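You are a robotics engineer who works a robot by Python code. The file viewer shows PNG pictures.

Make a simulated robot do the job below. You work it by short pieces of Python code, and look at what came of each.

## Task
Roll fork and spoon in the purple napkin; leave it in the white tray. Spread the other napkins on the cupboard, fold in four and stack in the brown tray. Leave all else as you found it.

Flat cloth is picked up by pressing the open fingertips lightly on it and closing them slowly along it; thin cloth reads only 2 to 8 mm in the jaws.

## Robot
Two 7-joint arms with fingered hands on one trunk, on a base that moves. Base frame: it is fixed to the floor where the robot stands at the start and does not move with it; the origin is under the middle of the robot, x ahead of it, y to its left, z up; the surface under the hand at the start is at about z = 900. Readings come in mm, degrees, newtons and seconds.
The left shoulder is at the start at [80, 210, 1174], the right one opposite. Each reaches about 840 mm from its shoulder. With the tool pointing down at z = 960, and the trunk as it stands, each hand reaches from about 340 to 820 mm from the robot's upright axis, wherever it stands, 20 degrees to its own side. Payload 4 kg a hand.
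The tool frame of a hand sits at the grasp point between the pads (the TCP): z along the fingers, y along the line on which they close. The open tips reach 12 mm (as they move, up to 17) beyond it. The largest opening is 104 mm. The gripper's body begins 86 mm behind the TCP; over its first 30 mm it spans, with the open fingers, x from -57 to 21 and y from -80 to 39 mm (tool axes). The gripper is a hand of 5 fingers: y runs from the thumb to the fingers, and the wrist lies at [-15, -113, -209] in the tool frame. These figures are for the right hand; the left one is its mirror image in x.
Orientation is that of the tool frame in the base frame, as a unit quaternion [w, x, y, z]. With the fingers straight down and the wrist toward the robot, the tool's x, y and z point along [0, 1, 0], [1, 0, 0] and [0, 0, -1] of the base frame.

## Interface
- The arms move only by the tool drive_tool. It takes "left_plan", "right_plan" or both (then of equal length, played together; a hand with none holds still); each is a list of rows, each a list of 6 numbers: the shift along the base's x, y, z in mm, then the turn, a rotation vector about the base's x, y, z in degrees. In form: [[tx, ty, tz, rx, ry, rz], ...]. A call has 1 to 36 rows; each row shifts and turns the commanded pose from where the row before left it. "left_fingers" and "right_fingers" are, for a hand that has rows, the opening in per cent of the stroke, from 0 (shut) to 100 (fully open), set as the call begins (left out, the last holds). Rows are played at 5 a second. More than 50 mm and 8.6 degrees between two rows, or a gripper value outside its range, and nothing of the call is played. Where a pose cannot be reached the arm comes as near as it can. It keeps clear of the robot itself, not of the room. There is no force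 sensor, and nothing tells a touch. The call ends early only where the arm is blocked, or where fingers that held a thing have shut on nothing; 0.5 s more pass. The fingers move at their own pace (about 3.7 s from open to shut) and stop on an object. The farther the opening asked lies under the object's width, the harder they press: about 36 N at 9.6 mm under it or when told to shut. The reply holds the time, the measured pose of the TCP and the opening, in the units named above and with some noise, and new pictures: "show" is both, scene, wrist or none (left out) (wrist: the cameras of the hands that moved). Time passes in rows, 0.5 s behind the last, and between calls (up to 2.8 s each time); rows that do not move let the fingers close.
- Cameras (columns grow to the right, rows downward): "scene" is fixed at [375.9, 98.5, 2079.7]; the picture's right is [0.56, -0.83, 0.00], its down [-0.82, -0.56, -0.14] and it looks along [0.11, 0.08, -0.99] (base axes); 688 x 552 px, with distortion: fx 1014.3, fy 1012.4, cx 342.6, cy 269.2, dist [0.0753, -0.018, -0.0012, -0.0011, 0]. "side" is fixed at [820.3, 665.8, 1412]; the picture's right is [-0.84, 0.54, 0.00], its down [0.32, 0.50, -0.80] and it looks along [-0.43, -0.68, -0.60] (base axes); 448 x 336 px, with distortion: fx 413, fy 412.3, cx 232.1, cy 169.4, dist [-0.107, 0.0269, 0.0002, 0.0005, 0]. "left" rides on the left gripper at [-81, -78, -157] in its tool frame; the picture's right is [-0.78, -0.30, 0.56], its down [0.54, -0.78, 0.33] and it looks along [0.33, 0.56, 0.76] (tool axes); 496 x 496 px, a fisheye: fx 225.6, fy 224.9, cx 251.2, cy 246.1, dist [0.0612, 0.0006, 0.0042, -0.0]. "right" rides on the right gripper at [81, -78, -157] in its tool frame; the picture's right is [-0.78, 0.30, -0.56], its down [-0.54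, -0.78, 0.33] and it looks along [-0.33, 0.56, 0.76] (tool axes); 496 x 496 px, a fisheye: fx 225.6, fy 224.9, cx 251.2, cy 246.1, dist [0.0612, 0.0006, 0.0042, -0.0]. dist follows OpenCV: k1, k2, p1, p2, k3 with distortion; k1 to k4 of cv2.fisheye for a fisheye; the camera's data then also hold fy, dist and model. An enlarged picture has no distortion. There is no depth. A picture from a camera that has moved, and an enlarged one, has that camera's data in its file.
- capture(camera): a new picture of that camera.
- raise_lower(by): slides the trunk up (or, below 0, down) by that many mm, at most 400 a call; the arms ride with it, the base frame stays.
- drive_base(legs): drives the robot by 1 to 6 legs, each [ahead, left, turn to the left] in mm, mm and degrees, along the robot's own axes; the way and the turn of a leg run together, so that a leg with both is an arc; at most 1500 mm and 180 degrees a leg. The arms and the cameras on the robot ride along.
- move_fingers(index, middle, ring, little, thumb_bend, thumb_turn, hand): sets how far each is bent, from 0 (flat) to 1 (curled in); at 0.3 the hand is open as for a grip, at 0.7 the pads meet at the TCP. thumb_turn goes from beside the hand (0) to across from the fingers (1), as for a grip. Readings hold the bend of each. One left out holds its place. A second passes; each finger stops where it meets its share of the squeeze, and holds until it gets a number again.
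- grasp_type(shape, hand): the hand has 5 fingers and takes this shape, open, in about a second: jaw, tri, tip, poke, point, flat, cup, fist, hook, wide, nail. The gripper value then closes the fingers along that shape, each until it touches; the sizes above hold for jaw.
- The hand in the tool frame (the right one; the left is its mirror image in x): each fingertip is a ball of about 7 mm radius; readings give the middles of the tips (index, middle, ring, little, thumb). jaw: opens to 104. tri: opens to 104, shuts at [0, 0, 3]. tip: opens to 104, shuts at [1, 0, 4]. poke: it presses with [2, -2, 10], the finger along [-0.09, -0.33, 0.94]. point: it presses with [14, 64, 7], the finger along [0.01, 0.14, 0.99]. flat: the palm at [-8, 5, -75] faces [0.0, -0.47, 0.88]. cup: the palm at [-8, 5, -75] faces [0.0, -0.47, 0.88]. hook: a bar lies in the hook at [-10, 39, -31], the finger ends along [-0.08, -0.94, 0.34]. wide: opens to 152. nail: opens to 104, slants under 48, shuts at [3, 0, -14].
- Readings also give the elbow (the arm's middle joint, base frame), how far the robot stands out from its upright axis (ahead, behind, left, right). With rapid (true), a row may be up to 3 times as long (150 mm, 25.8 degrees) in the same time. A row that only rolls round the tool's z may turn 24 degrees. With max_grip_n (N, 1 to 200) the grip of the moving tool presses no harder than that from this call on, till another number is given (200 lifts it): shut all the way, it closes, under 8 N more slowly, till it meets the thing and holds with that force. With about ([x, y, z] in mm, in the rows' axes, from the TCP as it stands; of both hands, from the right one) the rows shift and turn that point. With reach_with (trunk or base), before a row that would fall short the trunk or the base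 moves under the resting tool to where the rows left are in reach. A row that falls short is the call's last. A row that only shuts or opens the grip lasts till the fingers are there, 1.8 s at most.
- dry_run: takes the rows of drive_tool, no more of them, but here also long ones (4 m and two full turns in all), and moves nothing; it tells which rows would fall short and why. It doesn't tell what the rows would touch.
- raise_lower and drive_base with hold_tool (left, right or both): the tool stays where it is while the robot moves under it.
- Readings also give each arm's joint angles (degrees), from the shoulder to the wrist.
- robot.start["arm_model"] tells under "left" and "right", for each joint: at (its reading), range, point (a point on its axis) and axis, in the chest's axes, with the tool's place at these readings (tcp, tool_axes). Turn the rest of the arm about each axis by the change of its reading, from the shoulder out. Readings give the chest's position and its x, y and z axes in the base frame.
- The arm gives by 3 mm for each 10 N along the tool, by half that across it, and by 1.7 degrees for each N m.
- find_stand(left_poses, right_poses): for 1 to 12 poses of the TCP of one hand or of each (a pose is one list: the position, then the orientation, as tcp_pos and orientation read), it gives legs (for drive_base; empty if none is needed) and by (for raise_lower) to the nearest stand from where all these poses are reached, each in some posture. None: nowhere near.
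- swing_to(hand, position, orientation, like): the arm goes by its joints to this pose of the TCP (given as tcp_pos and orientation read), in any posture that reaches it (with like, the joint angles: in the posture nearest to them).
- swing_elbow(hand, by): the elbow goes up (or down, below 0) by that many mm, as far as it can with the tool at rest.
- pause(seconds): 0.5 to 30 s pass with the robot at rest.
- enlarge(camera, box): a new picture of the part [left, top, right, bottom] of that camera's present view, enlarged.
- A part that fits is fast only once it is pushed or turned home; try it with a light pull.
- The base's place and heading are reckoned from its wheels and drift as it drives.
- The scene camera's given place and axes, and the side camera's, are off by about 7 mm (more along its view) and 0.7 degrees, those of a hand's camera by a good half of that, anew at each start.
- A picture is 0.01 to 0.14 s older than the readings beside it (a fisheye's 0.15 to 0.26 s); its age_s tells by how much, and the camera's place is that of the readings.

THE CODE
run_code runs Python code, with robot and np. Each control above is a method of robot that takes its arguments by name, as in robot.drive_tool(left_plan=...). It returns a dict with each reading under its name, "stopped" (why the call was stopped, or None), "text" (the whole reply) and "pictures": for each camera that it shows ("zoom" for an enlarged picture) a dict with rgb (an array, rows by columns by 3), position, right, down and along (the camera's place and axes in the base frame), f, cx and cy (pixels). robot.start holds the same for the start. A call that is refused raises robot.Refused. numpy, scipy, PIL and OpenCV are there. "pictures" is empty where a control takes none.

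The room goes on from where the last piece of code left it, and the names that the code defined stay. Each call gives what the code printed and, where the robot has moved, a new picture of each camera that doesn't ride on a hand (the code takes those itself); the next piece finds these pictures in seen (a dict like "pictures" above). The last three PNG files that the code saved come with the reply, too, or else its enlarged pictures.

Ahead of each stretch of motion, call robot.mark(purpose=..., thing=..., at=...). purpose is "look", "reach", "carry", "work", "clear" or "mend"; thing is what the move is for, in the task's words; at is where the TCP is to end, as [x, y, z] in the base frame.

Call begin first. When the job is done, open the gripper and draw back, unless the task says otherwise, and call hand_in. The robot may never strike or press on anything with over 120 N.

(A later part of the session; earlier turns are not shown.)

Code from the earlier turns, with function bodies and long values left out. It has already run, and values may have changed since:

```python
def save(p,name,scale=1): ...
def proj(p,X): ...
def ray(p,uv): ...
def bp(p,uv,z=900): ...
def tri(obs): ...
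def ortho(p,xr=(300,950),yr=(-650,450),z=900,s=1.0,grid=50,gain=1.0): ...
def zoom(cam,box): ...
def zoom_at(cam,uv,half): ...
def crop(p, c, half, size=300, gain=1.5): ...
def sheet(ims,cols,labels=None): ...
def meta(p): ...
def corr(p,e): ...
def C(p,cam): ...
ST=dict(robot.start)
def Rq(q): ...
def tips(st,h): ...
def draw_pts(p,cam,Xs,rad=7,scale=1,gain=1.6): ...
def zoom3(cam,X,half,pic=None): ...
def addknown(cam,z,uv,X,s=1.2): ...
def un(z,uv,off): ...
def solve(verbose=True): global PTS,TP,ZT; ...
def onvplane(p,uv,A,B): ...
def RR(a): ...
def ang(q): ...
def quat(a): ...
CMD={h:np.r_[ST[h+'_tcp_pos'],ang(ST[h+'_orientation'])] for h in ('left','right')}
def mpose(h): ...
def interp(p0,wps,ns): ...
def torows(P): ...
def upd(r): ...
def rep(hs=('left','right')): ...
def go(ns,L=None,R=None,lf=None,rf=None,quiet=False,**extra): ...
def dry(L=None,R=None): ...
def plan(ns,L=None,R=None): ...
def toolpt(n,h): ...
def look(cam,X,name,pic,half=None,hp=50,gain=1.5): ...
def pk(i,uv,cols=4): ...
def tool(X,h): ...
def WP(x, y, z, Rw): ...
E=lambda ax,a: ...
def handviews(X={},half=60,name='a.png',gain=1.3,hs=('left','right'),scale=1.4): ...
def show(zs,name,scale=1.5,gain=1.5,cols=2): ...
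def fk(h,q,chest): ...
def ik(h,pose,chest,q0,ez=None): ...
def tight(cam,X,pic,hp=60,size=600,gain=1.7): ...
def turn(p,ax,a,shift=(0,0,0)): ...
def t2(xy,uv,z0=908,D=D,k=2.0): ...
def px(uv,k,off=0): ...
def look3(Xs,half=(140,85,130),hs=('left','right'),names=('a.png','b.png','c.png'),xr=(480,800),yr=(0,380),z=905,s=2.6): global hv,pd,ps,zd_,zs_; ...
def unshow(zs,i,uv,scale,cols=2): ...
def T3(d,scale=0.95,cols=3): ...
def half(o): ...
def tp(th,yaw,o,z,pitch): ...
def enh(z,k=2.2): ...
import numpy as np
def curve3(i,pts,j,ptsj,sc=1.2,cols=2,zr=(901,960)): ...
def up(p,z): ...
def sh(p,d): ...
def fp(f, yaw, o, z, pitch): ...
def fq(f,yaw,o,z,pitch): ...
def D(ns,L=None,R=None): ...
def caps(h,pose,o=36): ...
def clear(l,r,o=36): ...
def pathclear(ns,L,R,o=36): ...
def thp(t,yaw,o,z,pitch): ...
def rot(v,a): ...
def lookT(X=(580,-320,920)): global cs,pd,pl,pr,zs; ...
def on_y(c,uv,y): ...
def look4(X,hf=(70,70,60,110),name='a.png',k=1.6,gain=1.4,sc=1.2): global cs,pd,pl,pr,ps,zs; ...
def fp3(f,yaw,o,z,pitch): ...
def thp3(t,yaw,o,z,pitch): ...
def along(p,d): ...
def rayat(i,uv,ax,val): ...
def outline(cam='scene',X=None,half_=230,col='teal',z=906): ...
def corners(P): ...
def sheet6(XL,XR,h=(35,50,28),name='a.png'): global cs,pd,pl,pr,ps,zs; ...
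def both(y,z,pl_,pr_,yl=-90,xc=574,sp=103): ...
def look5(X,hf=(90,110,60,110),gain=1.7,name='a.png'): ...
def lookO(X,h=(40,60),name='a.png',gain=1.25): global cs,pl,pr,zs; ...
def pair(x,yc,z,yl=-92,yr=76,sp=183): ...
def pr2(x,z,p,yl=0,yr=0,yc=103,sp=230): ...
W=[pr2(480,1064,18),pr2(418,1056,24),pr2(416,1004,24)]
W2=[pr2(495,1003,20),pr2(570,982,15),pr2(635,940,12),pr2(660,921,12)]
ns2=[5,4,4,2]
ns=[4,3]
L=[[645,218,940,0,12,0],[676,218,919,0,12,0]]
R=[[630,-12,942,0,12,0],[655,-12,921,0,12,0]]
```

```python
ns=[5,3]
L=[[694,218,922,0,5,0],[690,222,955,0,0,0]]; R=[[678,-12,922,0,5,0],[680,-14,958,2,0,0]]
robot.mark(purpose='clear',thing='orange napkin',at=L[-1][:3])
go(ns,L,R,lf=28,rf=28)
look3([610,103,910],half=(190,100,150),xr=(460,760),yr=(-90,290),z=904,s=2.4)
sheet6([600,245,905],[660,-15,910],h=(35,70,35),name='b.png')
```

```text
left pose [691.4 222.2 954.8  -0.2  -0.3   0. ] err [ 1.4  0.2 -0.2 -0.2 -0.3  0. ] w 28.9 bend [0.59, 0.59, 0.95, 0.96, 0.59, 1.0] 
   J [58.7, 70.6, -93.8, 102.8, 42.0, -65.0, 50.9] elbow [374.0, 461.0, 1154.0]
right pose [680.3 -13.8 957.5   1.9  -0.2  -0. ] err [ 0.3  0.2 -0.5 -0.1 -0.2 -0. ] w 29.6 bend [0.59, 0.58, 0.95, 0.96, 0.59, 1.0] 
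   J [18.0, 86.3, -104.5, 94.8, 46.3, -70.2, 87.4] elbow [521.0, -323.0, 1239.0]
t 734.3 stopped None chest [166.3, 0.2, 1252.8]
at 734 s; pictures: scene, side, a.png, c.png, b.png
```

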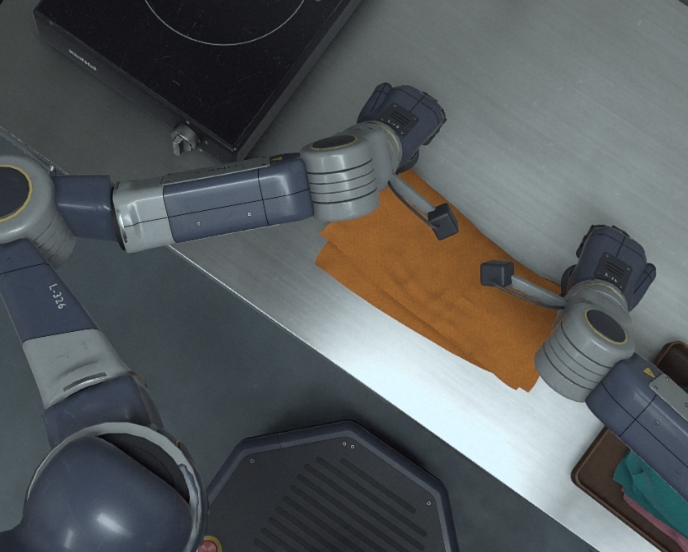

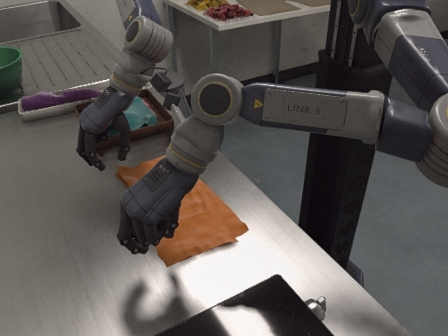

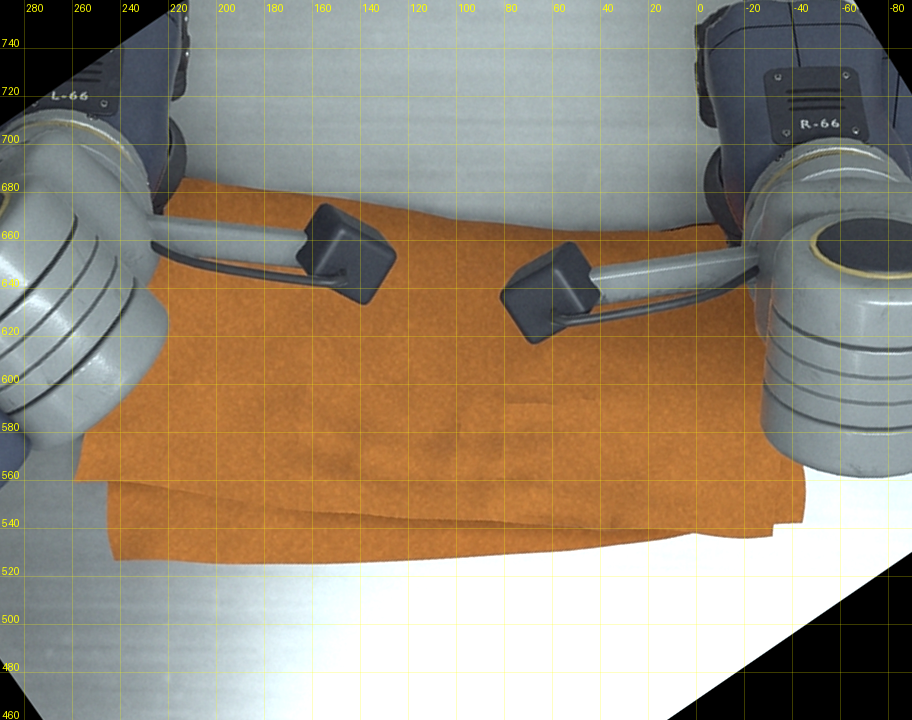

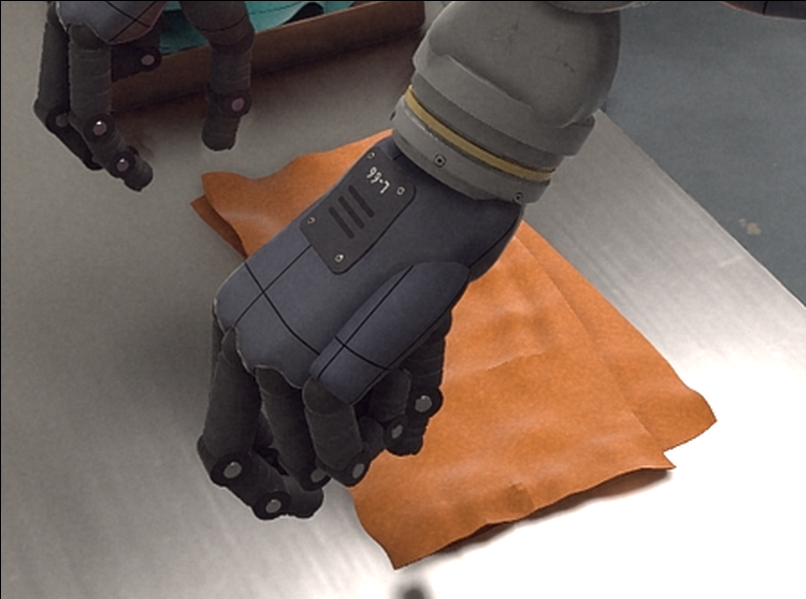

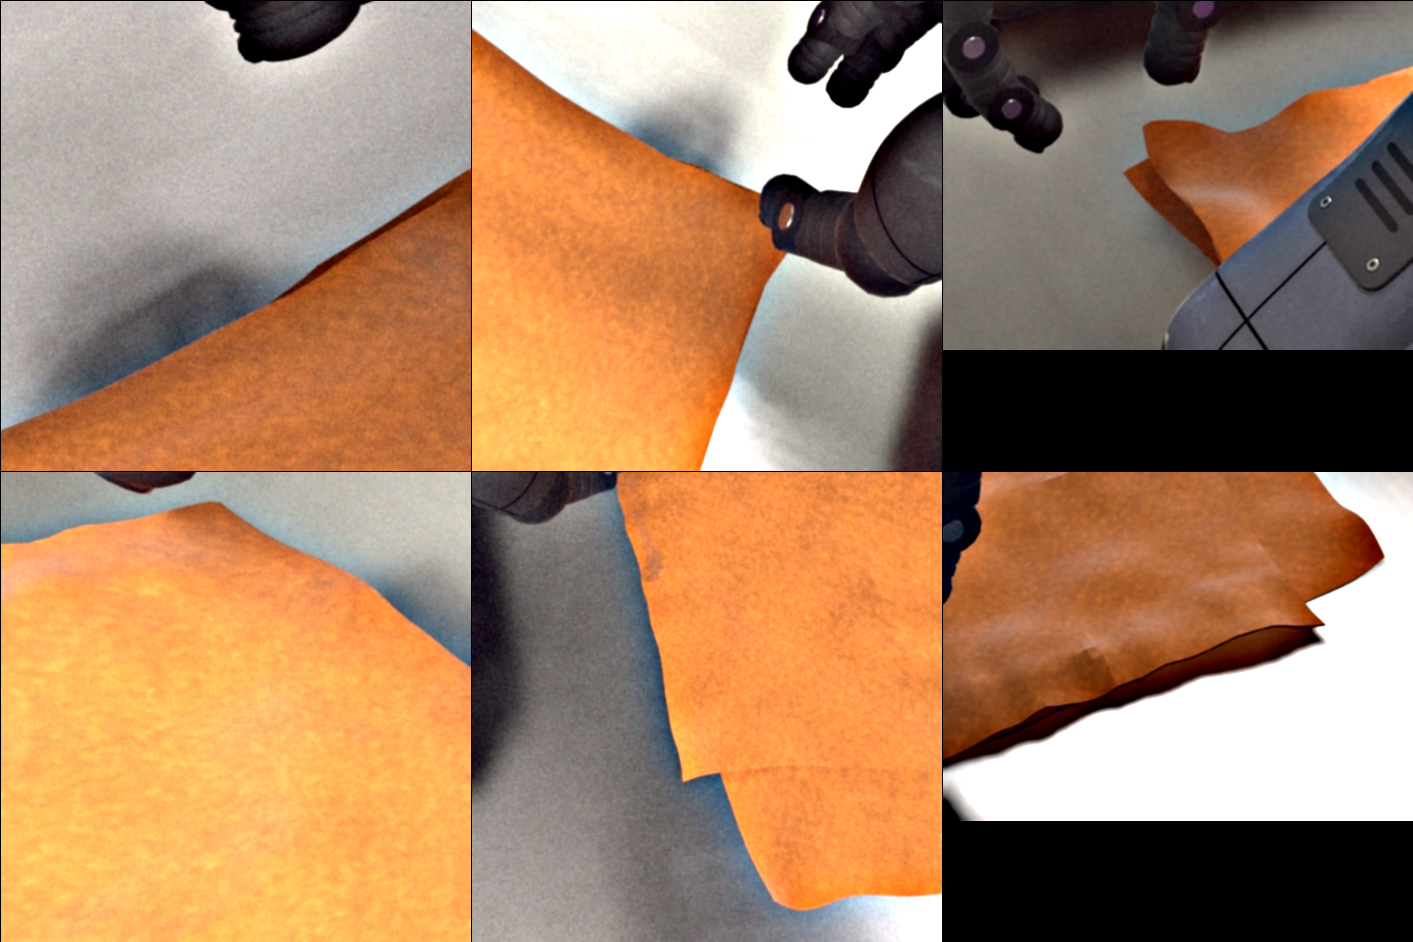

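```python
def tm(th,yaw,o,zt,zm,roll=-15):
    # left hand: thumb tip centre at th (xy), height zt; middle finger tip centre at height zm
    from scipy.optimize import brentq
    a=np.array([0,-half(o),3.6]); b=np.array([9,half(o),4.0])
    f=lambda p:(RR([yaw,p,roll]).apply(b)-RR([yaw,p,roll]).apply(a))[2]-(zm-zt)
    p=brentq(f,-40,40); off=RR([yaw,p,roll]).apply(a)
    return [float(th[0]-off[0]),float(th[1]-off[1]),float(zt-off[2]),yaw,float(p),roll]
th=(532.5,240)
P0=tm(th,6,25,917,916.3); print(P0, P0[:3]+RR(P0[3:]).apply([9,half(25),4]), P0[:3]+RR(P0[3:]).apply([-9,half(25),4]))
ns=[6,2]
L=[up(P0,940),P0]; R=[[640,-40,975,35,0,0],[620,-45,980,48,0,0]]
print(pathclear(ns,L,R,28)); D(ns,L,R)
robot.mark(purpose='reach',thing='orange napkin',at=P0[:3])
go(ns,L,R,lf=25,rf=42)
print(tips(ST,'left').round(1)[[0,1,4]])
sheet6([550,245,905],[550,245,905],h=(28,45,22),name='b.png')
```

```text
[552.5959813402216, 243.0490536446108, 921.4793756089163, 6, -2.813470448699539, -15] [572.5 252.8 916.3] [574.1 235.5 921. ]
(np.float64(24.4), 0)
['every row is in reach']
left pose [553.4 242.7 920.6   6.   -3.1 -14.7] err [ 0.8 -0.3 -0.9 -0.  -0.3  0.3] w 26.3 bend [0.6, 0.6, 0.95, 0.96, 0.59, 1.0] 
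   J [99.7, 64.0, -118.3, 124.7, 31.8, -45.9, 53.8] elbow [181.0, 476.0, 1132.0]
right pose [620.1 -44.9 979.8  47.9  -0.3  -0.1] err [ 0.1  0.1 -0.2 -0.1 -0.3 -0.1] w 43.3 bend [0.53, 0.53, 0.95, 0.96, 0.54, 1.0] 
   J [37.9, 95.8, -109.1, 107.1, 69.2, -36.3, 33.3] elbow [465.0, -409.0, 1292.0]
t 736.3 stopped None chest [165.2, -0.1, 1254.6]
[[574.  234.6 919.6]
 [572.6 252.4 915.7]
 [533.6 239.7 917.3]]
Traceback (most recent call last):
  File "code317", line 16, in <module>
    sheet6([550,245,905],[550,245,905],h=(28,45,22),name='b.png')
    ~~~~~~^^^^^^^^^^^^^^^^^^^^^^^^^^^^^^^^^^^^^^^^^^^^^^^^^^^^^^^
  File "code256", line 10, in sheet6
    zs=[zoom3('left',XR,h[0],pl),zoom3('right',XR,h[1],pr),zoom3('side',XR,h[2],pd),zoom3('right',XL,h[0],pr),zoom3('left',XL,h[1],pl),zoom3('side',XL,h[2]+5,pd)]
        ~~~~~^^^^^^^^^^^^^^^^^^^
  File "code6", line 16, in zoom3
    return zoom_at(cam,proj(C(p,cam),X),half)
  File "code4", line 4, in zoom_at
    H,W=P0[cam]['rgb'].shape[:2]
        ~~^^^^^
TypeError: list indices must be integers or slices, not str
at 736 s; pictures: scene, side
```

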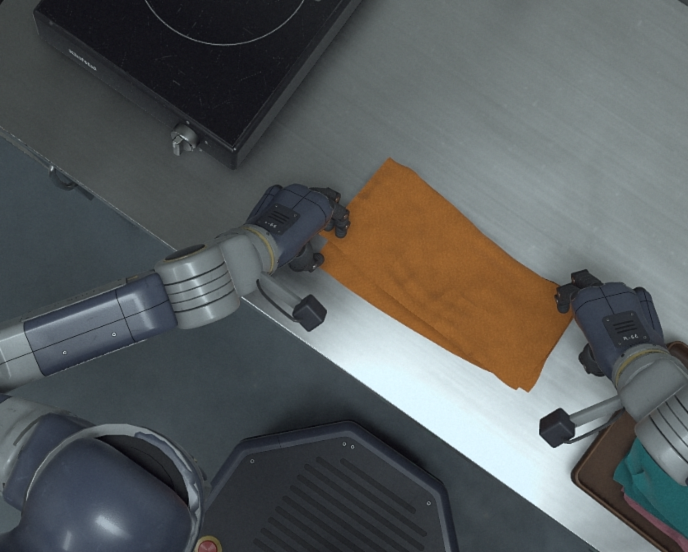

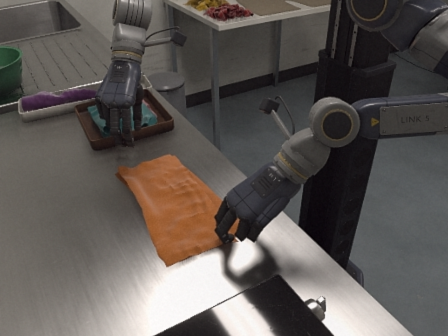

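```python
P0={c:robot.capture(camera=c)['pictures'][c] for c in ('scene','side','left','right')}
print(CMD)
from PIL import Image
Image.fromarray(P0['scene']['rgb']).resize((1376,1104)).save('s.png')
Image.fromarray(P0['side']['rgb']).resize((1344,1008)).save('d.png')
Image.fromarray(P0['left']['rgb']).resize((992,992)).save('l.png')
```

```text
{'left': array([552.6, 243. , 921.5,   6. ,  -2.8, -15. ]), 'right': array([620., -45., 980.,  48.,   0.,   0.])}
at 736 s; pictures: s.png, d.png, l.png
```

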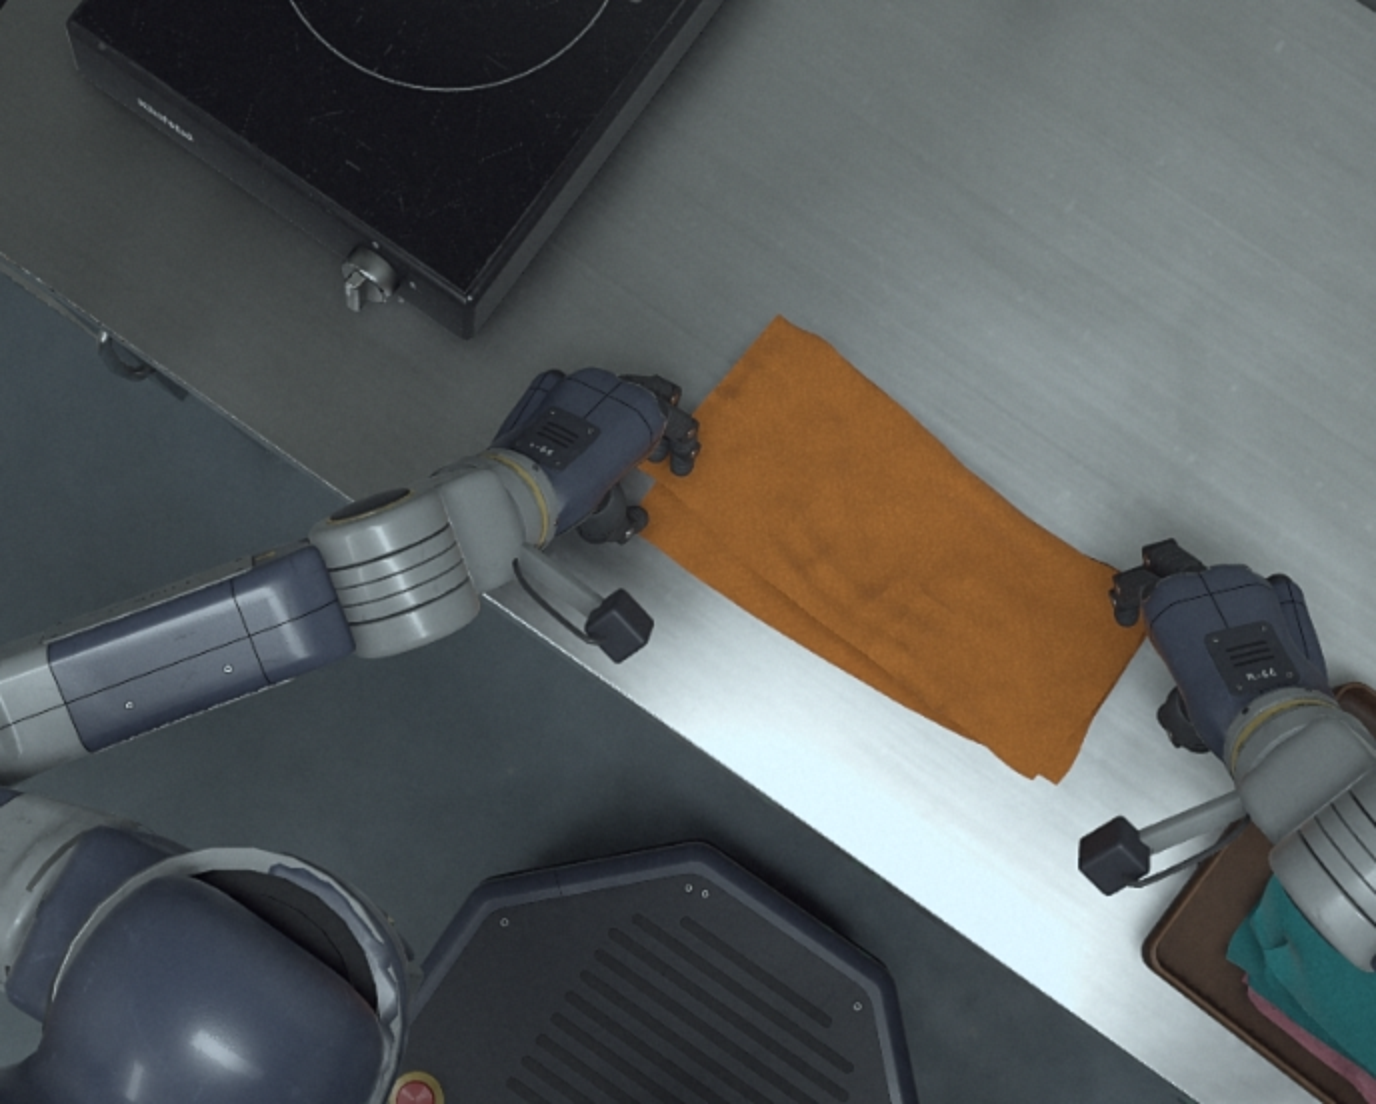

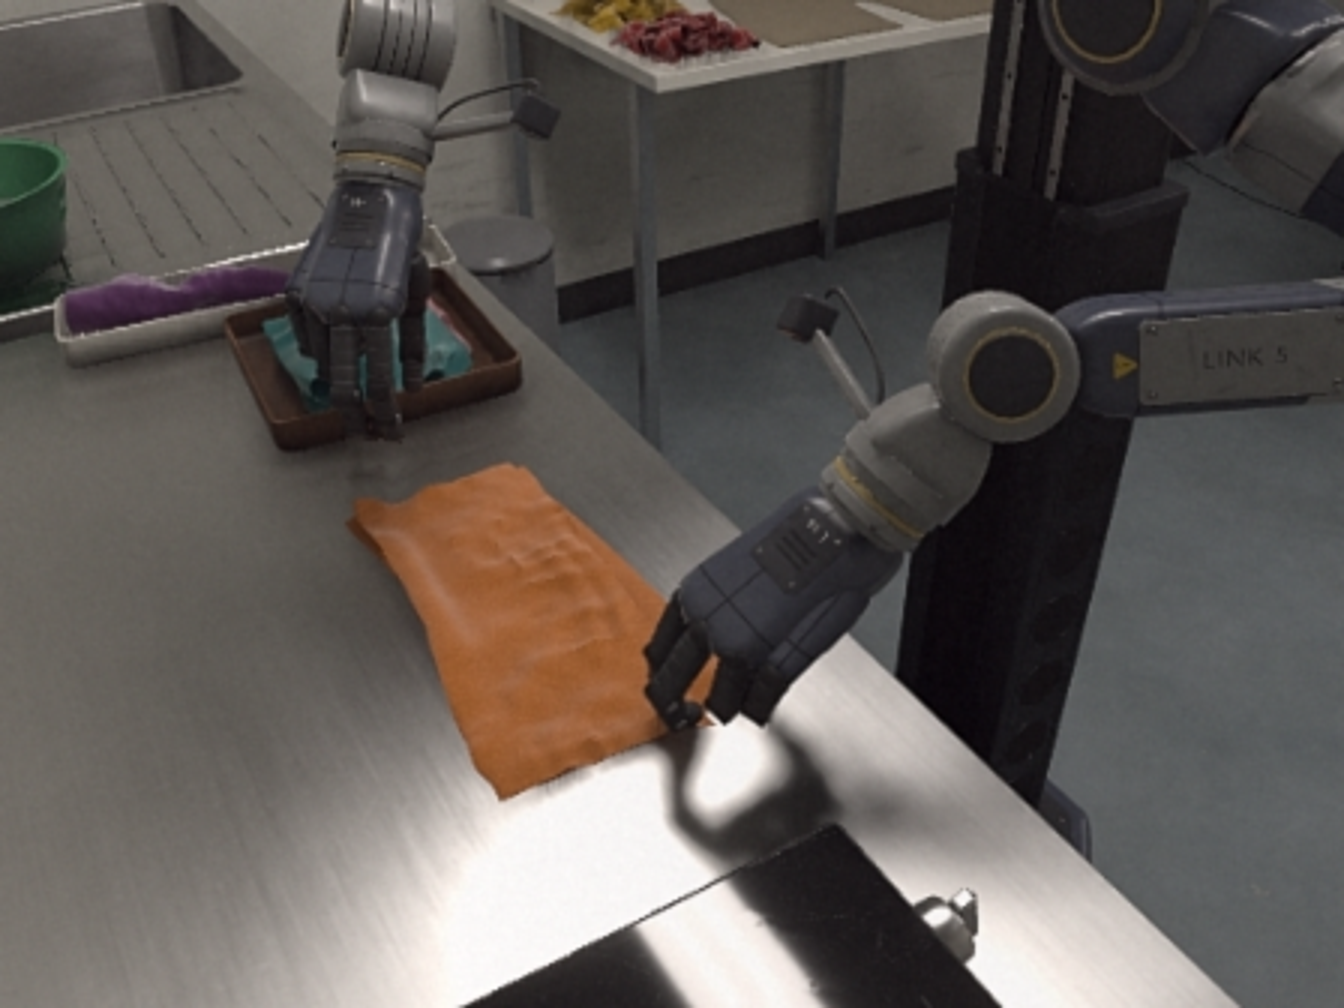

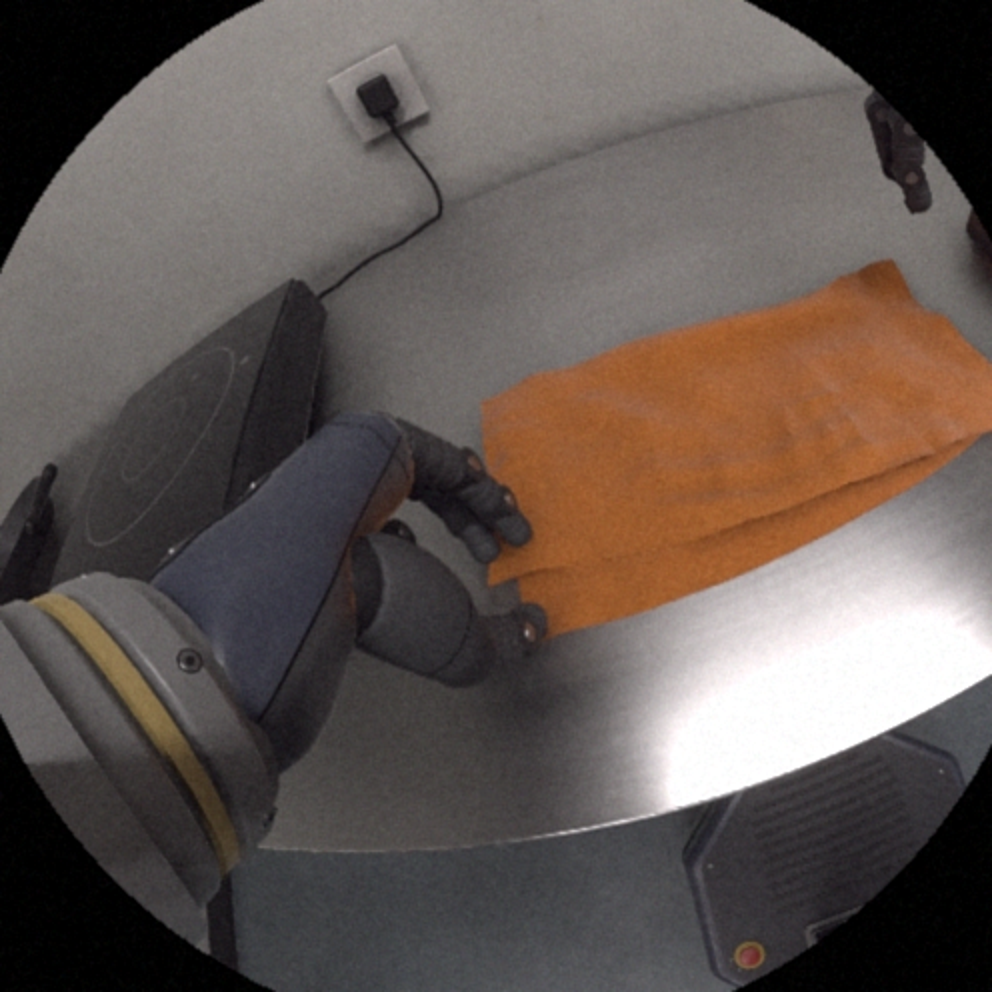

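```python
look4(np.array([550,245,905.]),hf=(45,45,45,55),sc=1.2,gain=1.4)
print(tips(ST,'left').round(1))
for o in (25,18,10,5,3):
    print(o, np.round(tm((532.5,240),6,o,907,906.3),1), half(o))
```

```text
[[574.  234.6 919.6]
 [572.6 252.4 915.7]
 [540.8 279.8 967.3]
 [535.9 291.9 969.8]
 [533.6 239.7 917.3]]
25 [552.6 243.  911.5   6.   -2.8 -15. ] 20.5
18 [548.9 242.7 911.5   6.   -3.4 -15. ] 16.86
10 [544.7 242.2 911.5   6.   -4.5 -15. ] 12.7
5 [542.1 241.9 911.5   6.   -5.7 -15. ] 10.1
3 [541.  241.8 911.5   6.   -6.3 -15. ] 9.06
at 736 s; pictures: a.png
```

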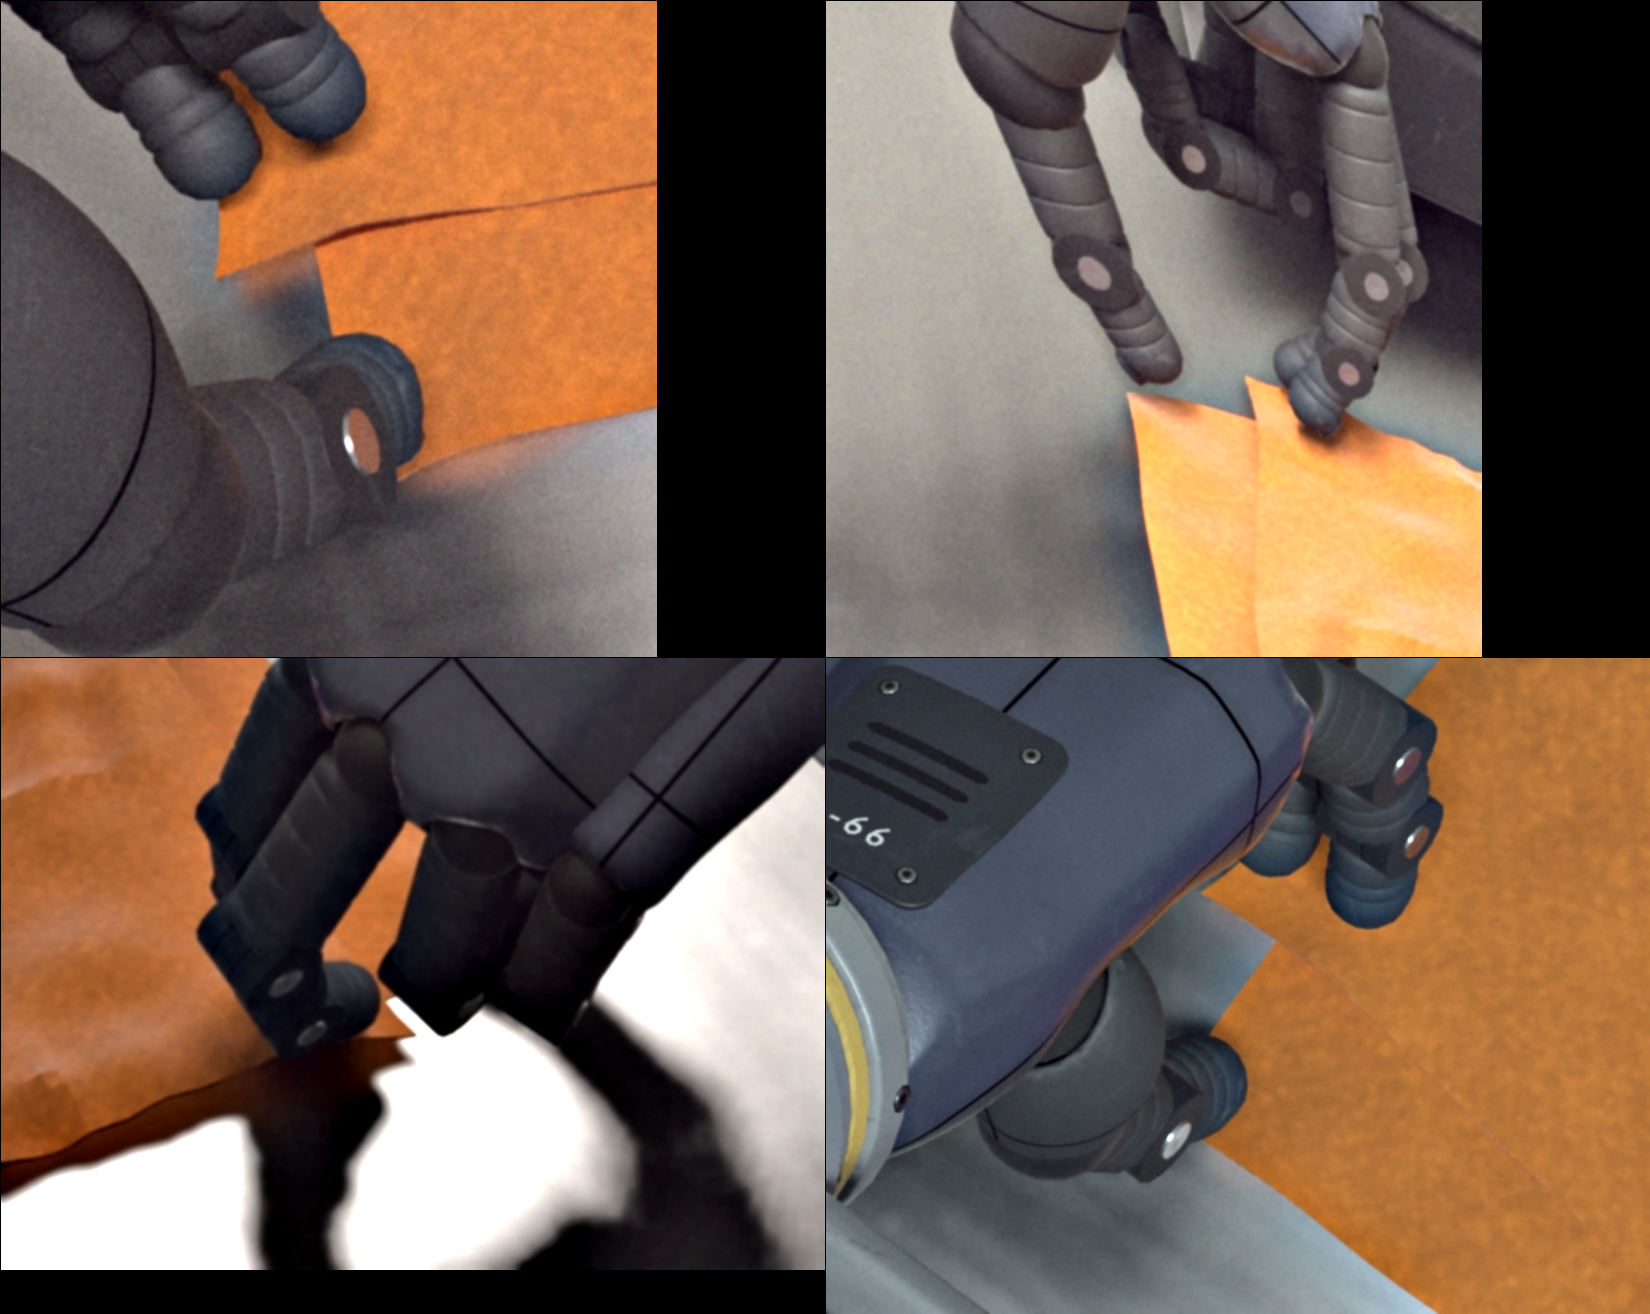

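```python
robot.mark(purpose="work",thing="orange napkin",at=[545,242,911.5])
go([4,1],L=[tm((532.5,239),6,25,907.2,906.5)]*2,lf=25,max_grip_n=8)
print(tips(ST,'left').round(1))
go([4],L=[tm((532.5,239),6,14,907.2,906.5)],lf=14,max_grip_n=8)
print(tips(ST,'left').round(1))
look4(np.array([550,245,905.]),hf=(45,45,45,55),sc=1.2,gain=1.4)
```

```text
left pose [554.  241.3 913.9   6.   -3.  -15. ] err [ 1.4 -0.7  2.2 -0.  -0.2  0. ] w 24.4 bend [0.6, 0.61, 0.95, 0.96, 0.6, 1.0] 
   J [98.7, 64.6, -119.8, 123.6, 30.3, -44.2, 55.9] elbow [185.0, 479.0, 1136.0]
t 737.9 stopped None chest [164.7, 0.0, 1254.9]
[[574.6 233.2 912.9]
 [572.4 250.  908.5]
 [541.4 278.6 960.5]
 [536.6 290.7 963. ]
 [533.8 239.  910. ]]
left pose [548.3 240.9 914.5   5.9  -4.1 -14.8] err [ 1.5 -0.5  2.8 -0.1 -0.2  0.2] w 15.2 bend [0.64, 0.64, 0.95, 0.96, 0.63, 1.0] 
   J [99.4, 66.7, -122.2, 125.1, 26.9, -42.3, 59.5] elbow [182.0, 483.0, 1145.0]
t 740.1 stopped stopped in row 4 (left hand): the held thing left the tool; the commanded pose is now the measured one chest [164.9, -0.1, 1253.8]
clock: 740.1
left_tcp_pos: [548.3, 240.9, 914.5]
left_orientation: [0.119, 0.667, 0.733, -0.06]
left_gripper_width: 15.2
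left_shape: tri
left_bend: [0.64, 0.64, 0.95, 0.96, 0.63, 1.0]
left_fingertips: [[-9.2, 13.9, 4.1], [8.6, 13.8, 4.1], [25.0, -6.2, -55.3], [35.1, -7.9, -62.1], [0.1, -18.3, 3.1]]
left_joint angles: [99.4, 66.7, -122.2, 125.1, 26.9, -42.3, 59.5]
left_elbow: [182.0, 483.0, 1145.0]
right_tcp_pos: [620.4, -44.9, 979.6]
right_orientation: [0.001, 0.361, 0.933, 0.002]
right_gripper_width: 43.3
right_shape: tri
right_bend: [0.53, 0.53, 0.95, 0.96, 0.54, 1.0]
right_fingertips: [[8.7, 28.9, 4.9], [-7.8, 29.5, 4.5], [-25.1, -7.4, -56.7], [-37.5, -9.2, -61.9], [-0.1, -30.2, 2.7]]
right_joint angles: [37.9, 95.9, -109.0, 107.0, 69.4, -36.3, 33.3]
right_elbow: [465.0, -409.0, 1291.0]
left joints allow a turn about the tool's z of: [50.0, -70.0]
trunk travel left (down, up): [-629.0, 211.0]
robot x, y, heading: [165.1, -0.8, -0.1]
stands out: [520.0, 270.0, 560.0, 480.0]
chest position: [164.9, -0.1, 1253.8]
chest axes: [[1.0, -0.0024, -0.0017], [0.0024, 1.0, -0.0004], [0.0017, 0.0004, 1.0]]
stopped in row 4 (left hand): the held thing left the tool; the commanded pose is now the measured one
Traceback (most recent call last):
  File "code320", line 4, in <module>
    go([4],L=[tm((532.5,239),6,14,907.2,906.5)],lf=14,max_grip_n=8)
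    ~~^^^^^^^^^^^^^^^^^^^^^^^^^^^^^^^^^^^^^^^^^^^^^^^^^^^^^^^^^^^^^
  File "code10", line 43, in go
    raise RuntimeError('stopped')
RuntimeError: stopped
at 740 s; pictures: scene, side
```

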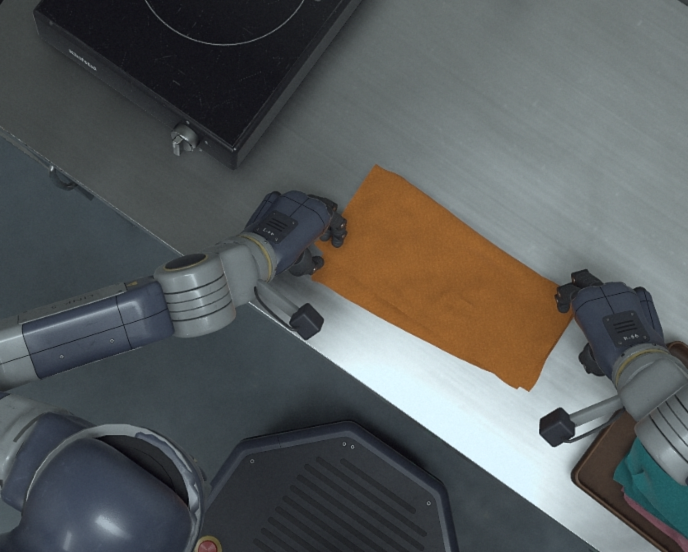

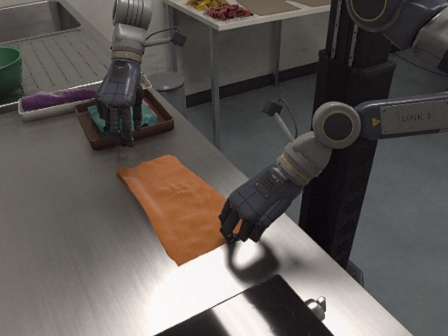

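```python
print(tips(ST,'left').round(1))
look4(np.array([550,245,905.]),hf=(45,45,45,55),sc=1.2,gain=1.4)
```

```text
[[563.2 232.5 913.9]
 [561.7 249.6 909.3]
 [534.9 278.  961. ]
 [531.7 289.2 964.9]
 [530.4 238.3 910.2]]
at 740 s; pictures: a.png
```

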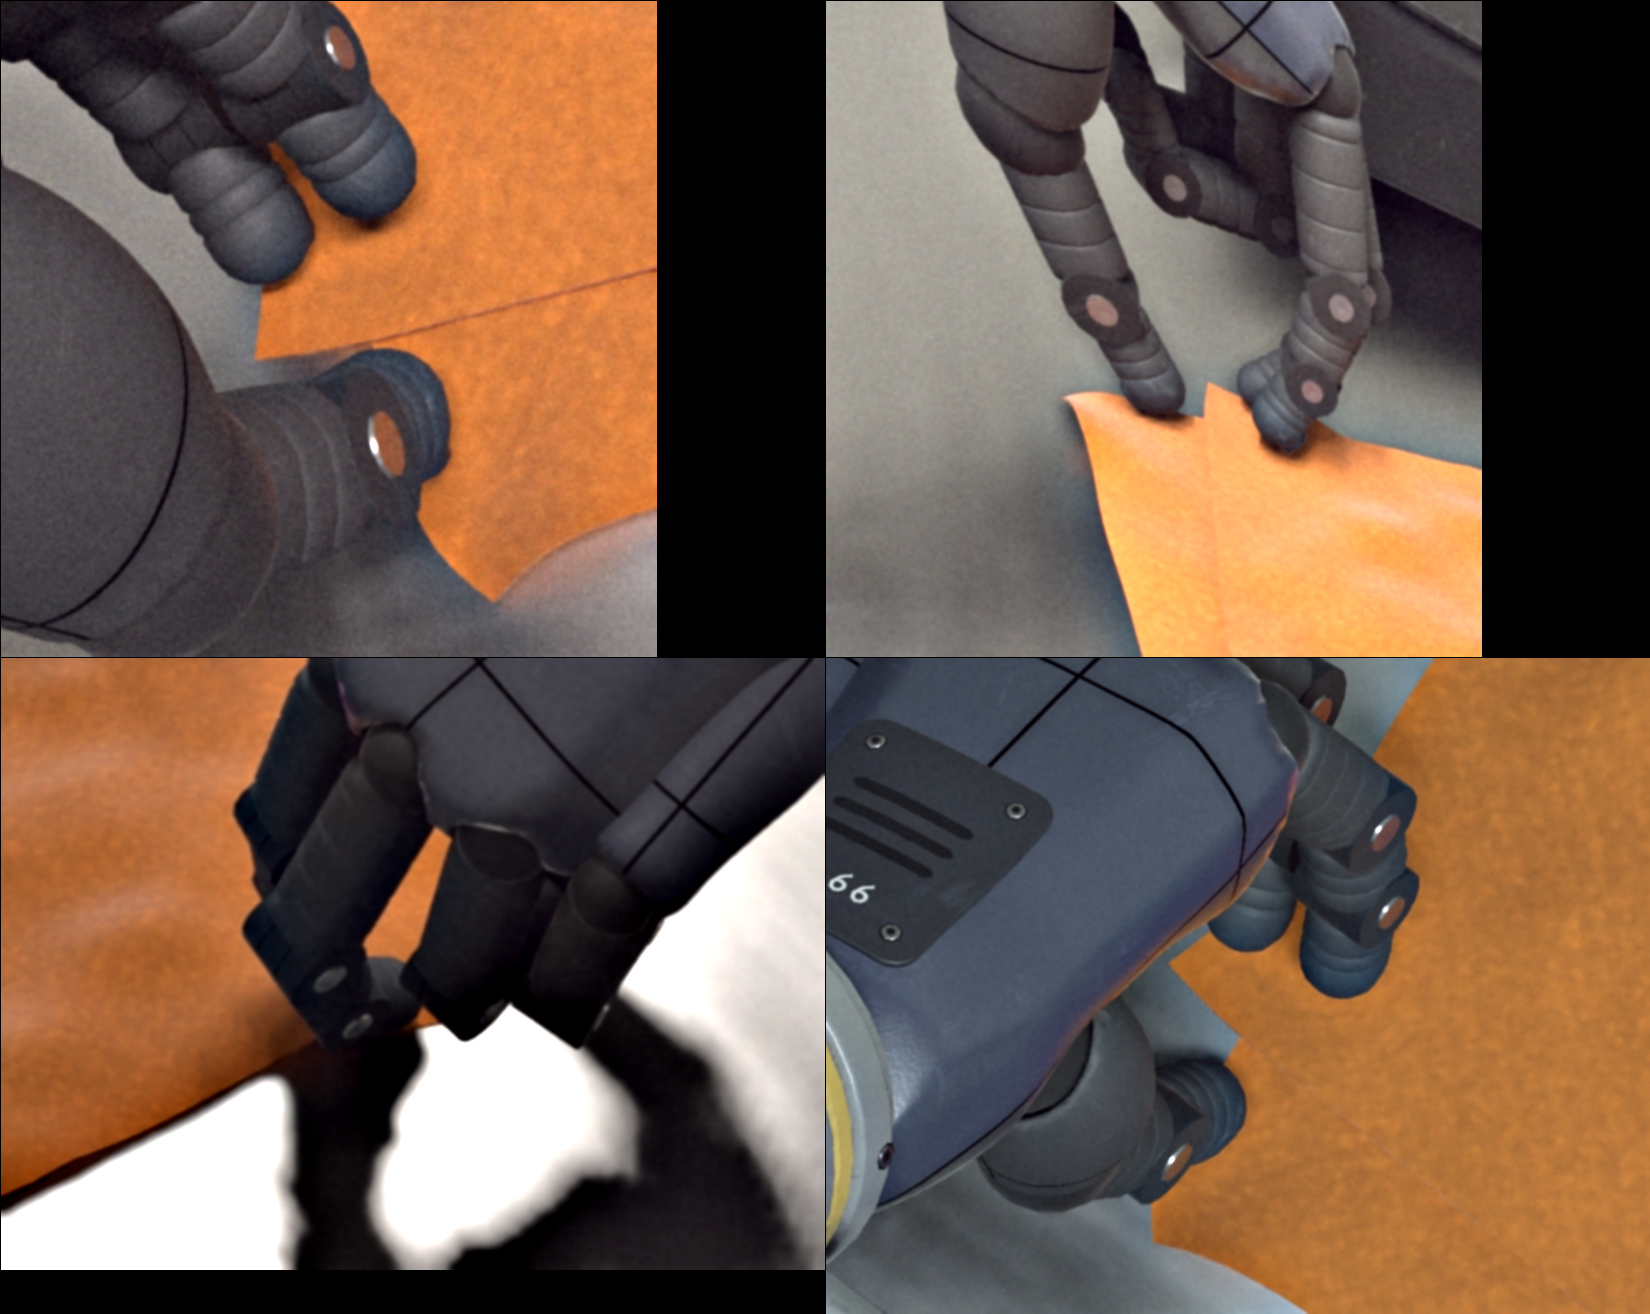

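```python
look3(np.array([590,110,905.]),half=(210,150,170),xr=(470,740),yr=(-90,300),z=903,s=3)
```

```text
at 740 s; pictures: a.png, b.png, c.png
```

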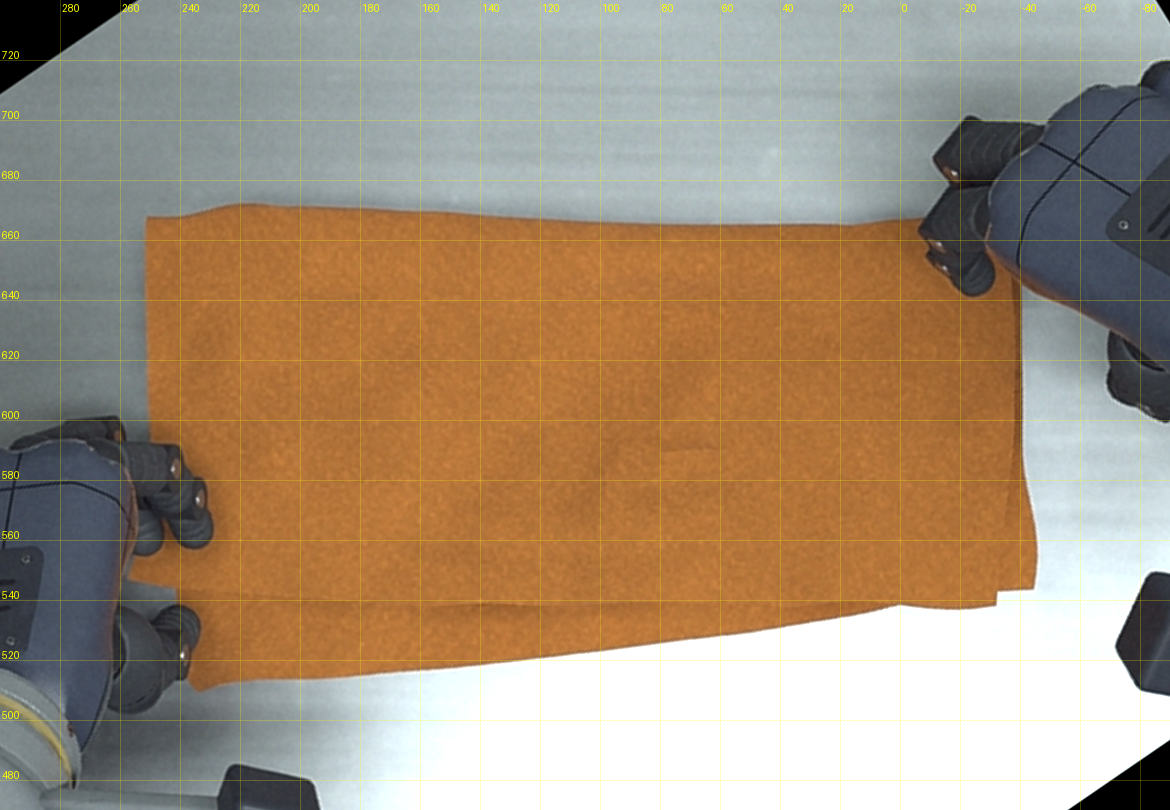

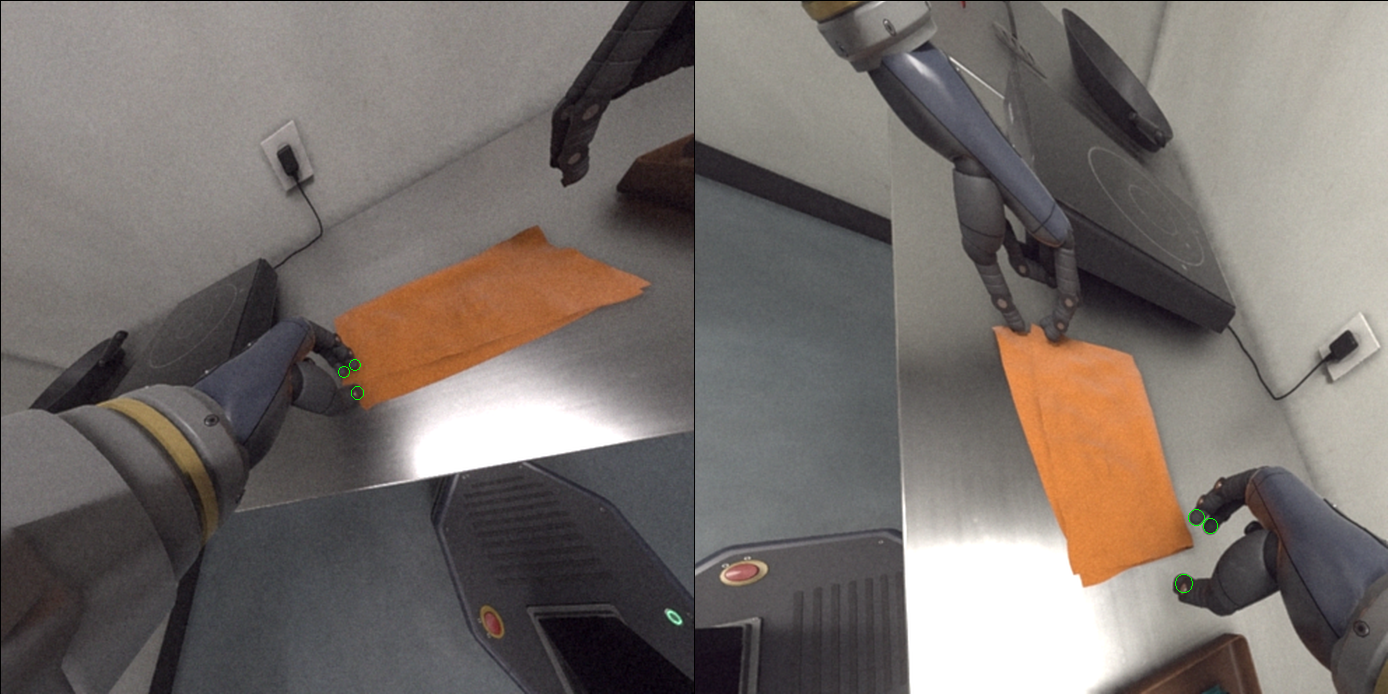

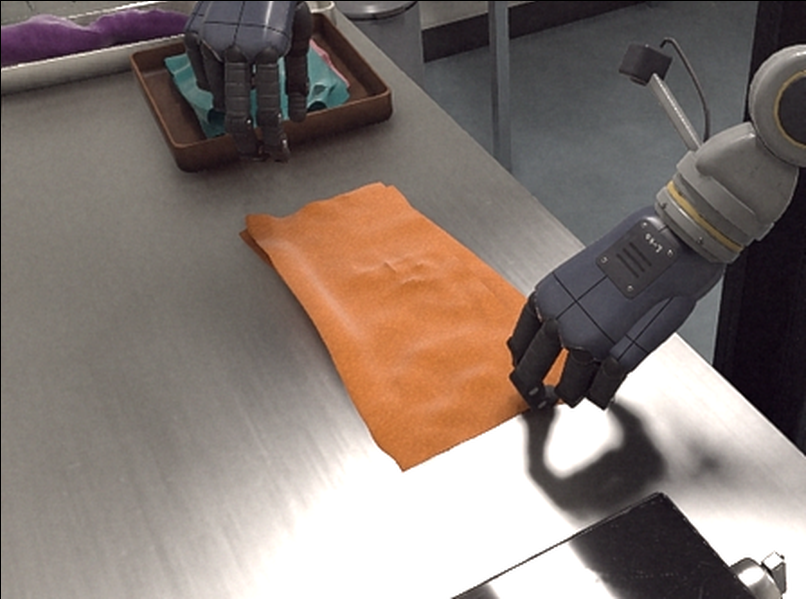

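```python
def tipose(tip_tool,P,ypr):
    off=RR(ypr).apply(tip_tool); return [float(v) for v in (np.array(P)-off)]+list(ypr)
ri=np.array([8.7,28.9,4.9]); rm=np.array([-7.8,29.5,4.5]); rt=np.array([-0.1,-30.2,2.7])
for ypr in ([90,6,-15],[90,-6,-15],[80,6,-15]):
    p=tipose(ri,[520,185,908],ypr); print(np.round(p,1), [np.round(np.array(p[:3])+RR(ypr).apply(t),1) for t in (ri,rm,rt)])
print(CMD)
```

```text
[527.1 157.  918.   90.    6.  -15. ] [array([520., 185., 908.]), array([535.8, 186.1, 912.6]), array([527.9, 126.7, 918.6])]
[527.1 155.5 911.9  90.   -6.  -15. ] [array([520., 185., 908.]), array([535.8, 185.1, 912.7]), array([527.9, 125.8, 906.2])]
[522.2 156.2 918.   80.    6.  -15. ] [array([520., 185., 908.]), array([535.8, 183.3, 912.6]), array([517.7, 126.2, 918.6])]
{'left': array([548.3, 240.9, 914.5,   5.9,  -4.1, -14.8]), 'right': array([620., -45., 980.,  48.,   0.,   0.])}
at 740 s; pictures: none, as the robot has not moved
```

```python
Rp=tipose(ri,[520,180,915],[85,4,-15])
R=[[560,70,960,70,2,-8],Rp]
print(pathclear([6,6],None,R,42)); D([6,6],None,R)
lm=np.array([8.6,13.8,4.1])
Le=tipose(lm,[535,245,907.5],[6,4,-15]); print(Le, clear(Le,Rp,42))
```

```text
(np.float64(17.5), 12)
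['every row is in reach']
[522.4955819173853, 236.4000167646078, 914.6337098880001, 6, 4, -15] (np.float64(21.8), 11, 3)
at 740 s; pictures: scene, side
```

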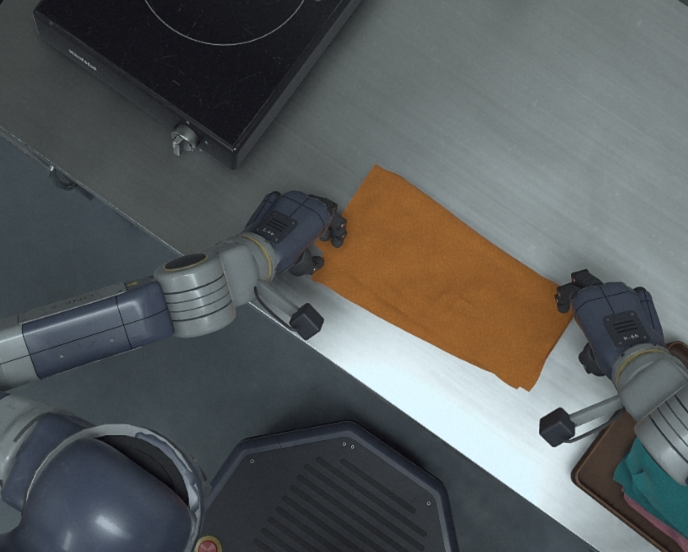

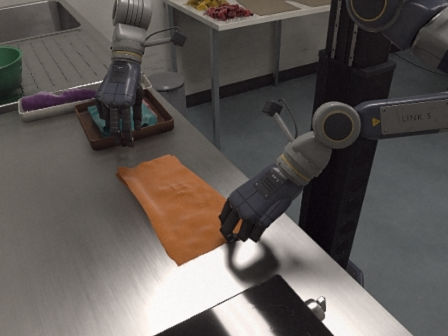

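```python
robot.mark(purpose="reach",thing="orange napkin",at=[525,152,916])
Rp=tipose(ri,[520.5,176,914],[85,4,-15])
R=[[560,70,960,70,2,-8],Rp]
go([6,6],R=R)
print(tips(ST,'right').round(1))
look4(np.array([530,190,905.]),hf=(60,70,60,70),sc=1.2,gain=1.3)
```

```text
right pose [526.2 147.2 923.3  84.8   3.8 -14.8] err [ 1.1  0.1  0.3 -0.2 -0.2  0.2] w 43.3 bend [0.53, 0.53, 0.95, 0.96, 0.54, 1.0] 
   J [-1.9, 88.0, -113.0, 96.6, 53.9, -41.2, 28.4] elbow [543.0, -220.0, 1251.0]
t 743.6 stopped None chest [165.1, 0.8, 1253.4]
[[521.7 176.1 914.4]
 [537.5 175.6 919. ]
 [535.6 143.  984.9]
 [546.1 140.8 993.2]
 [524.2 116.9 922.7]]
at 744 s; pictures: scene, side, a.png
```

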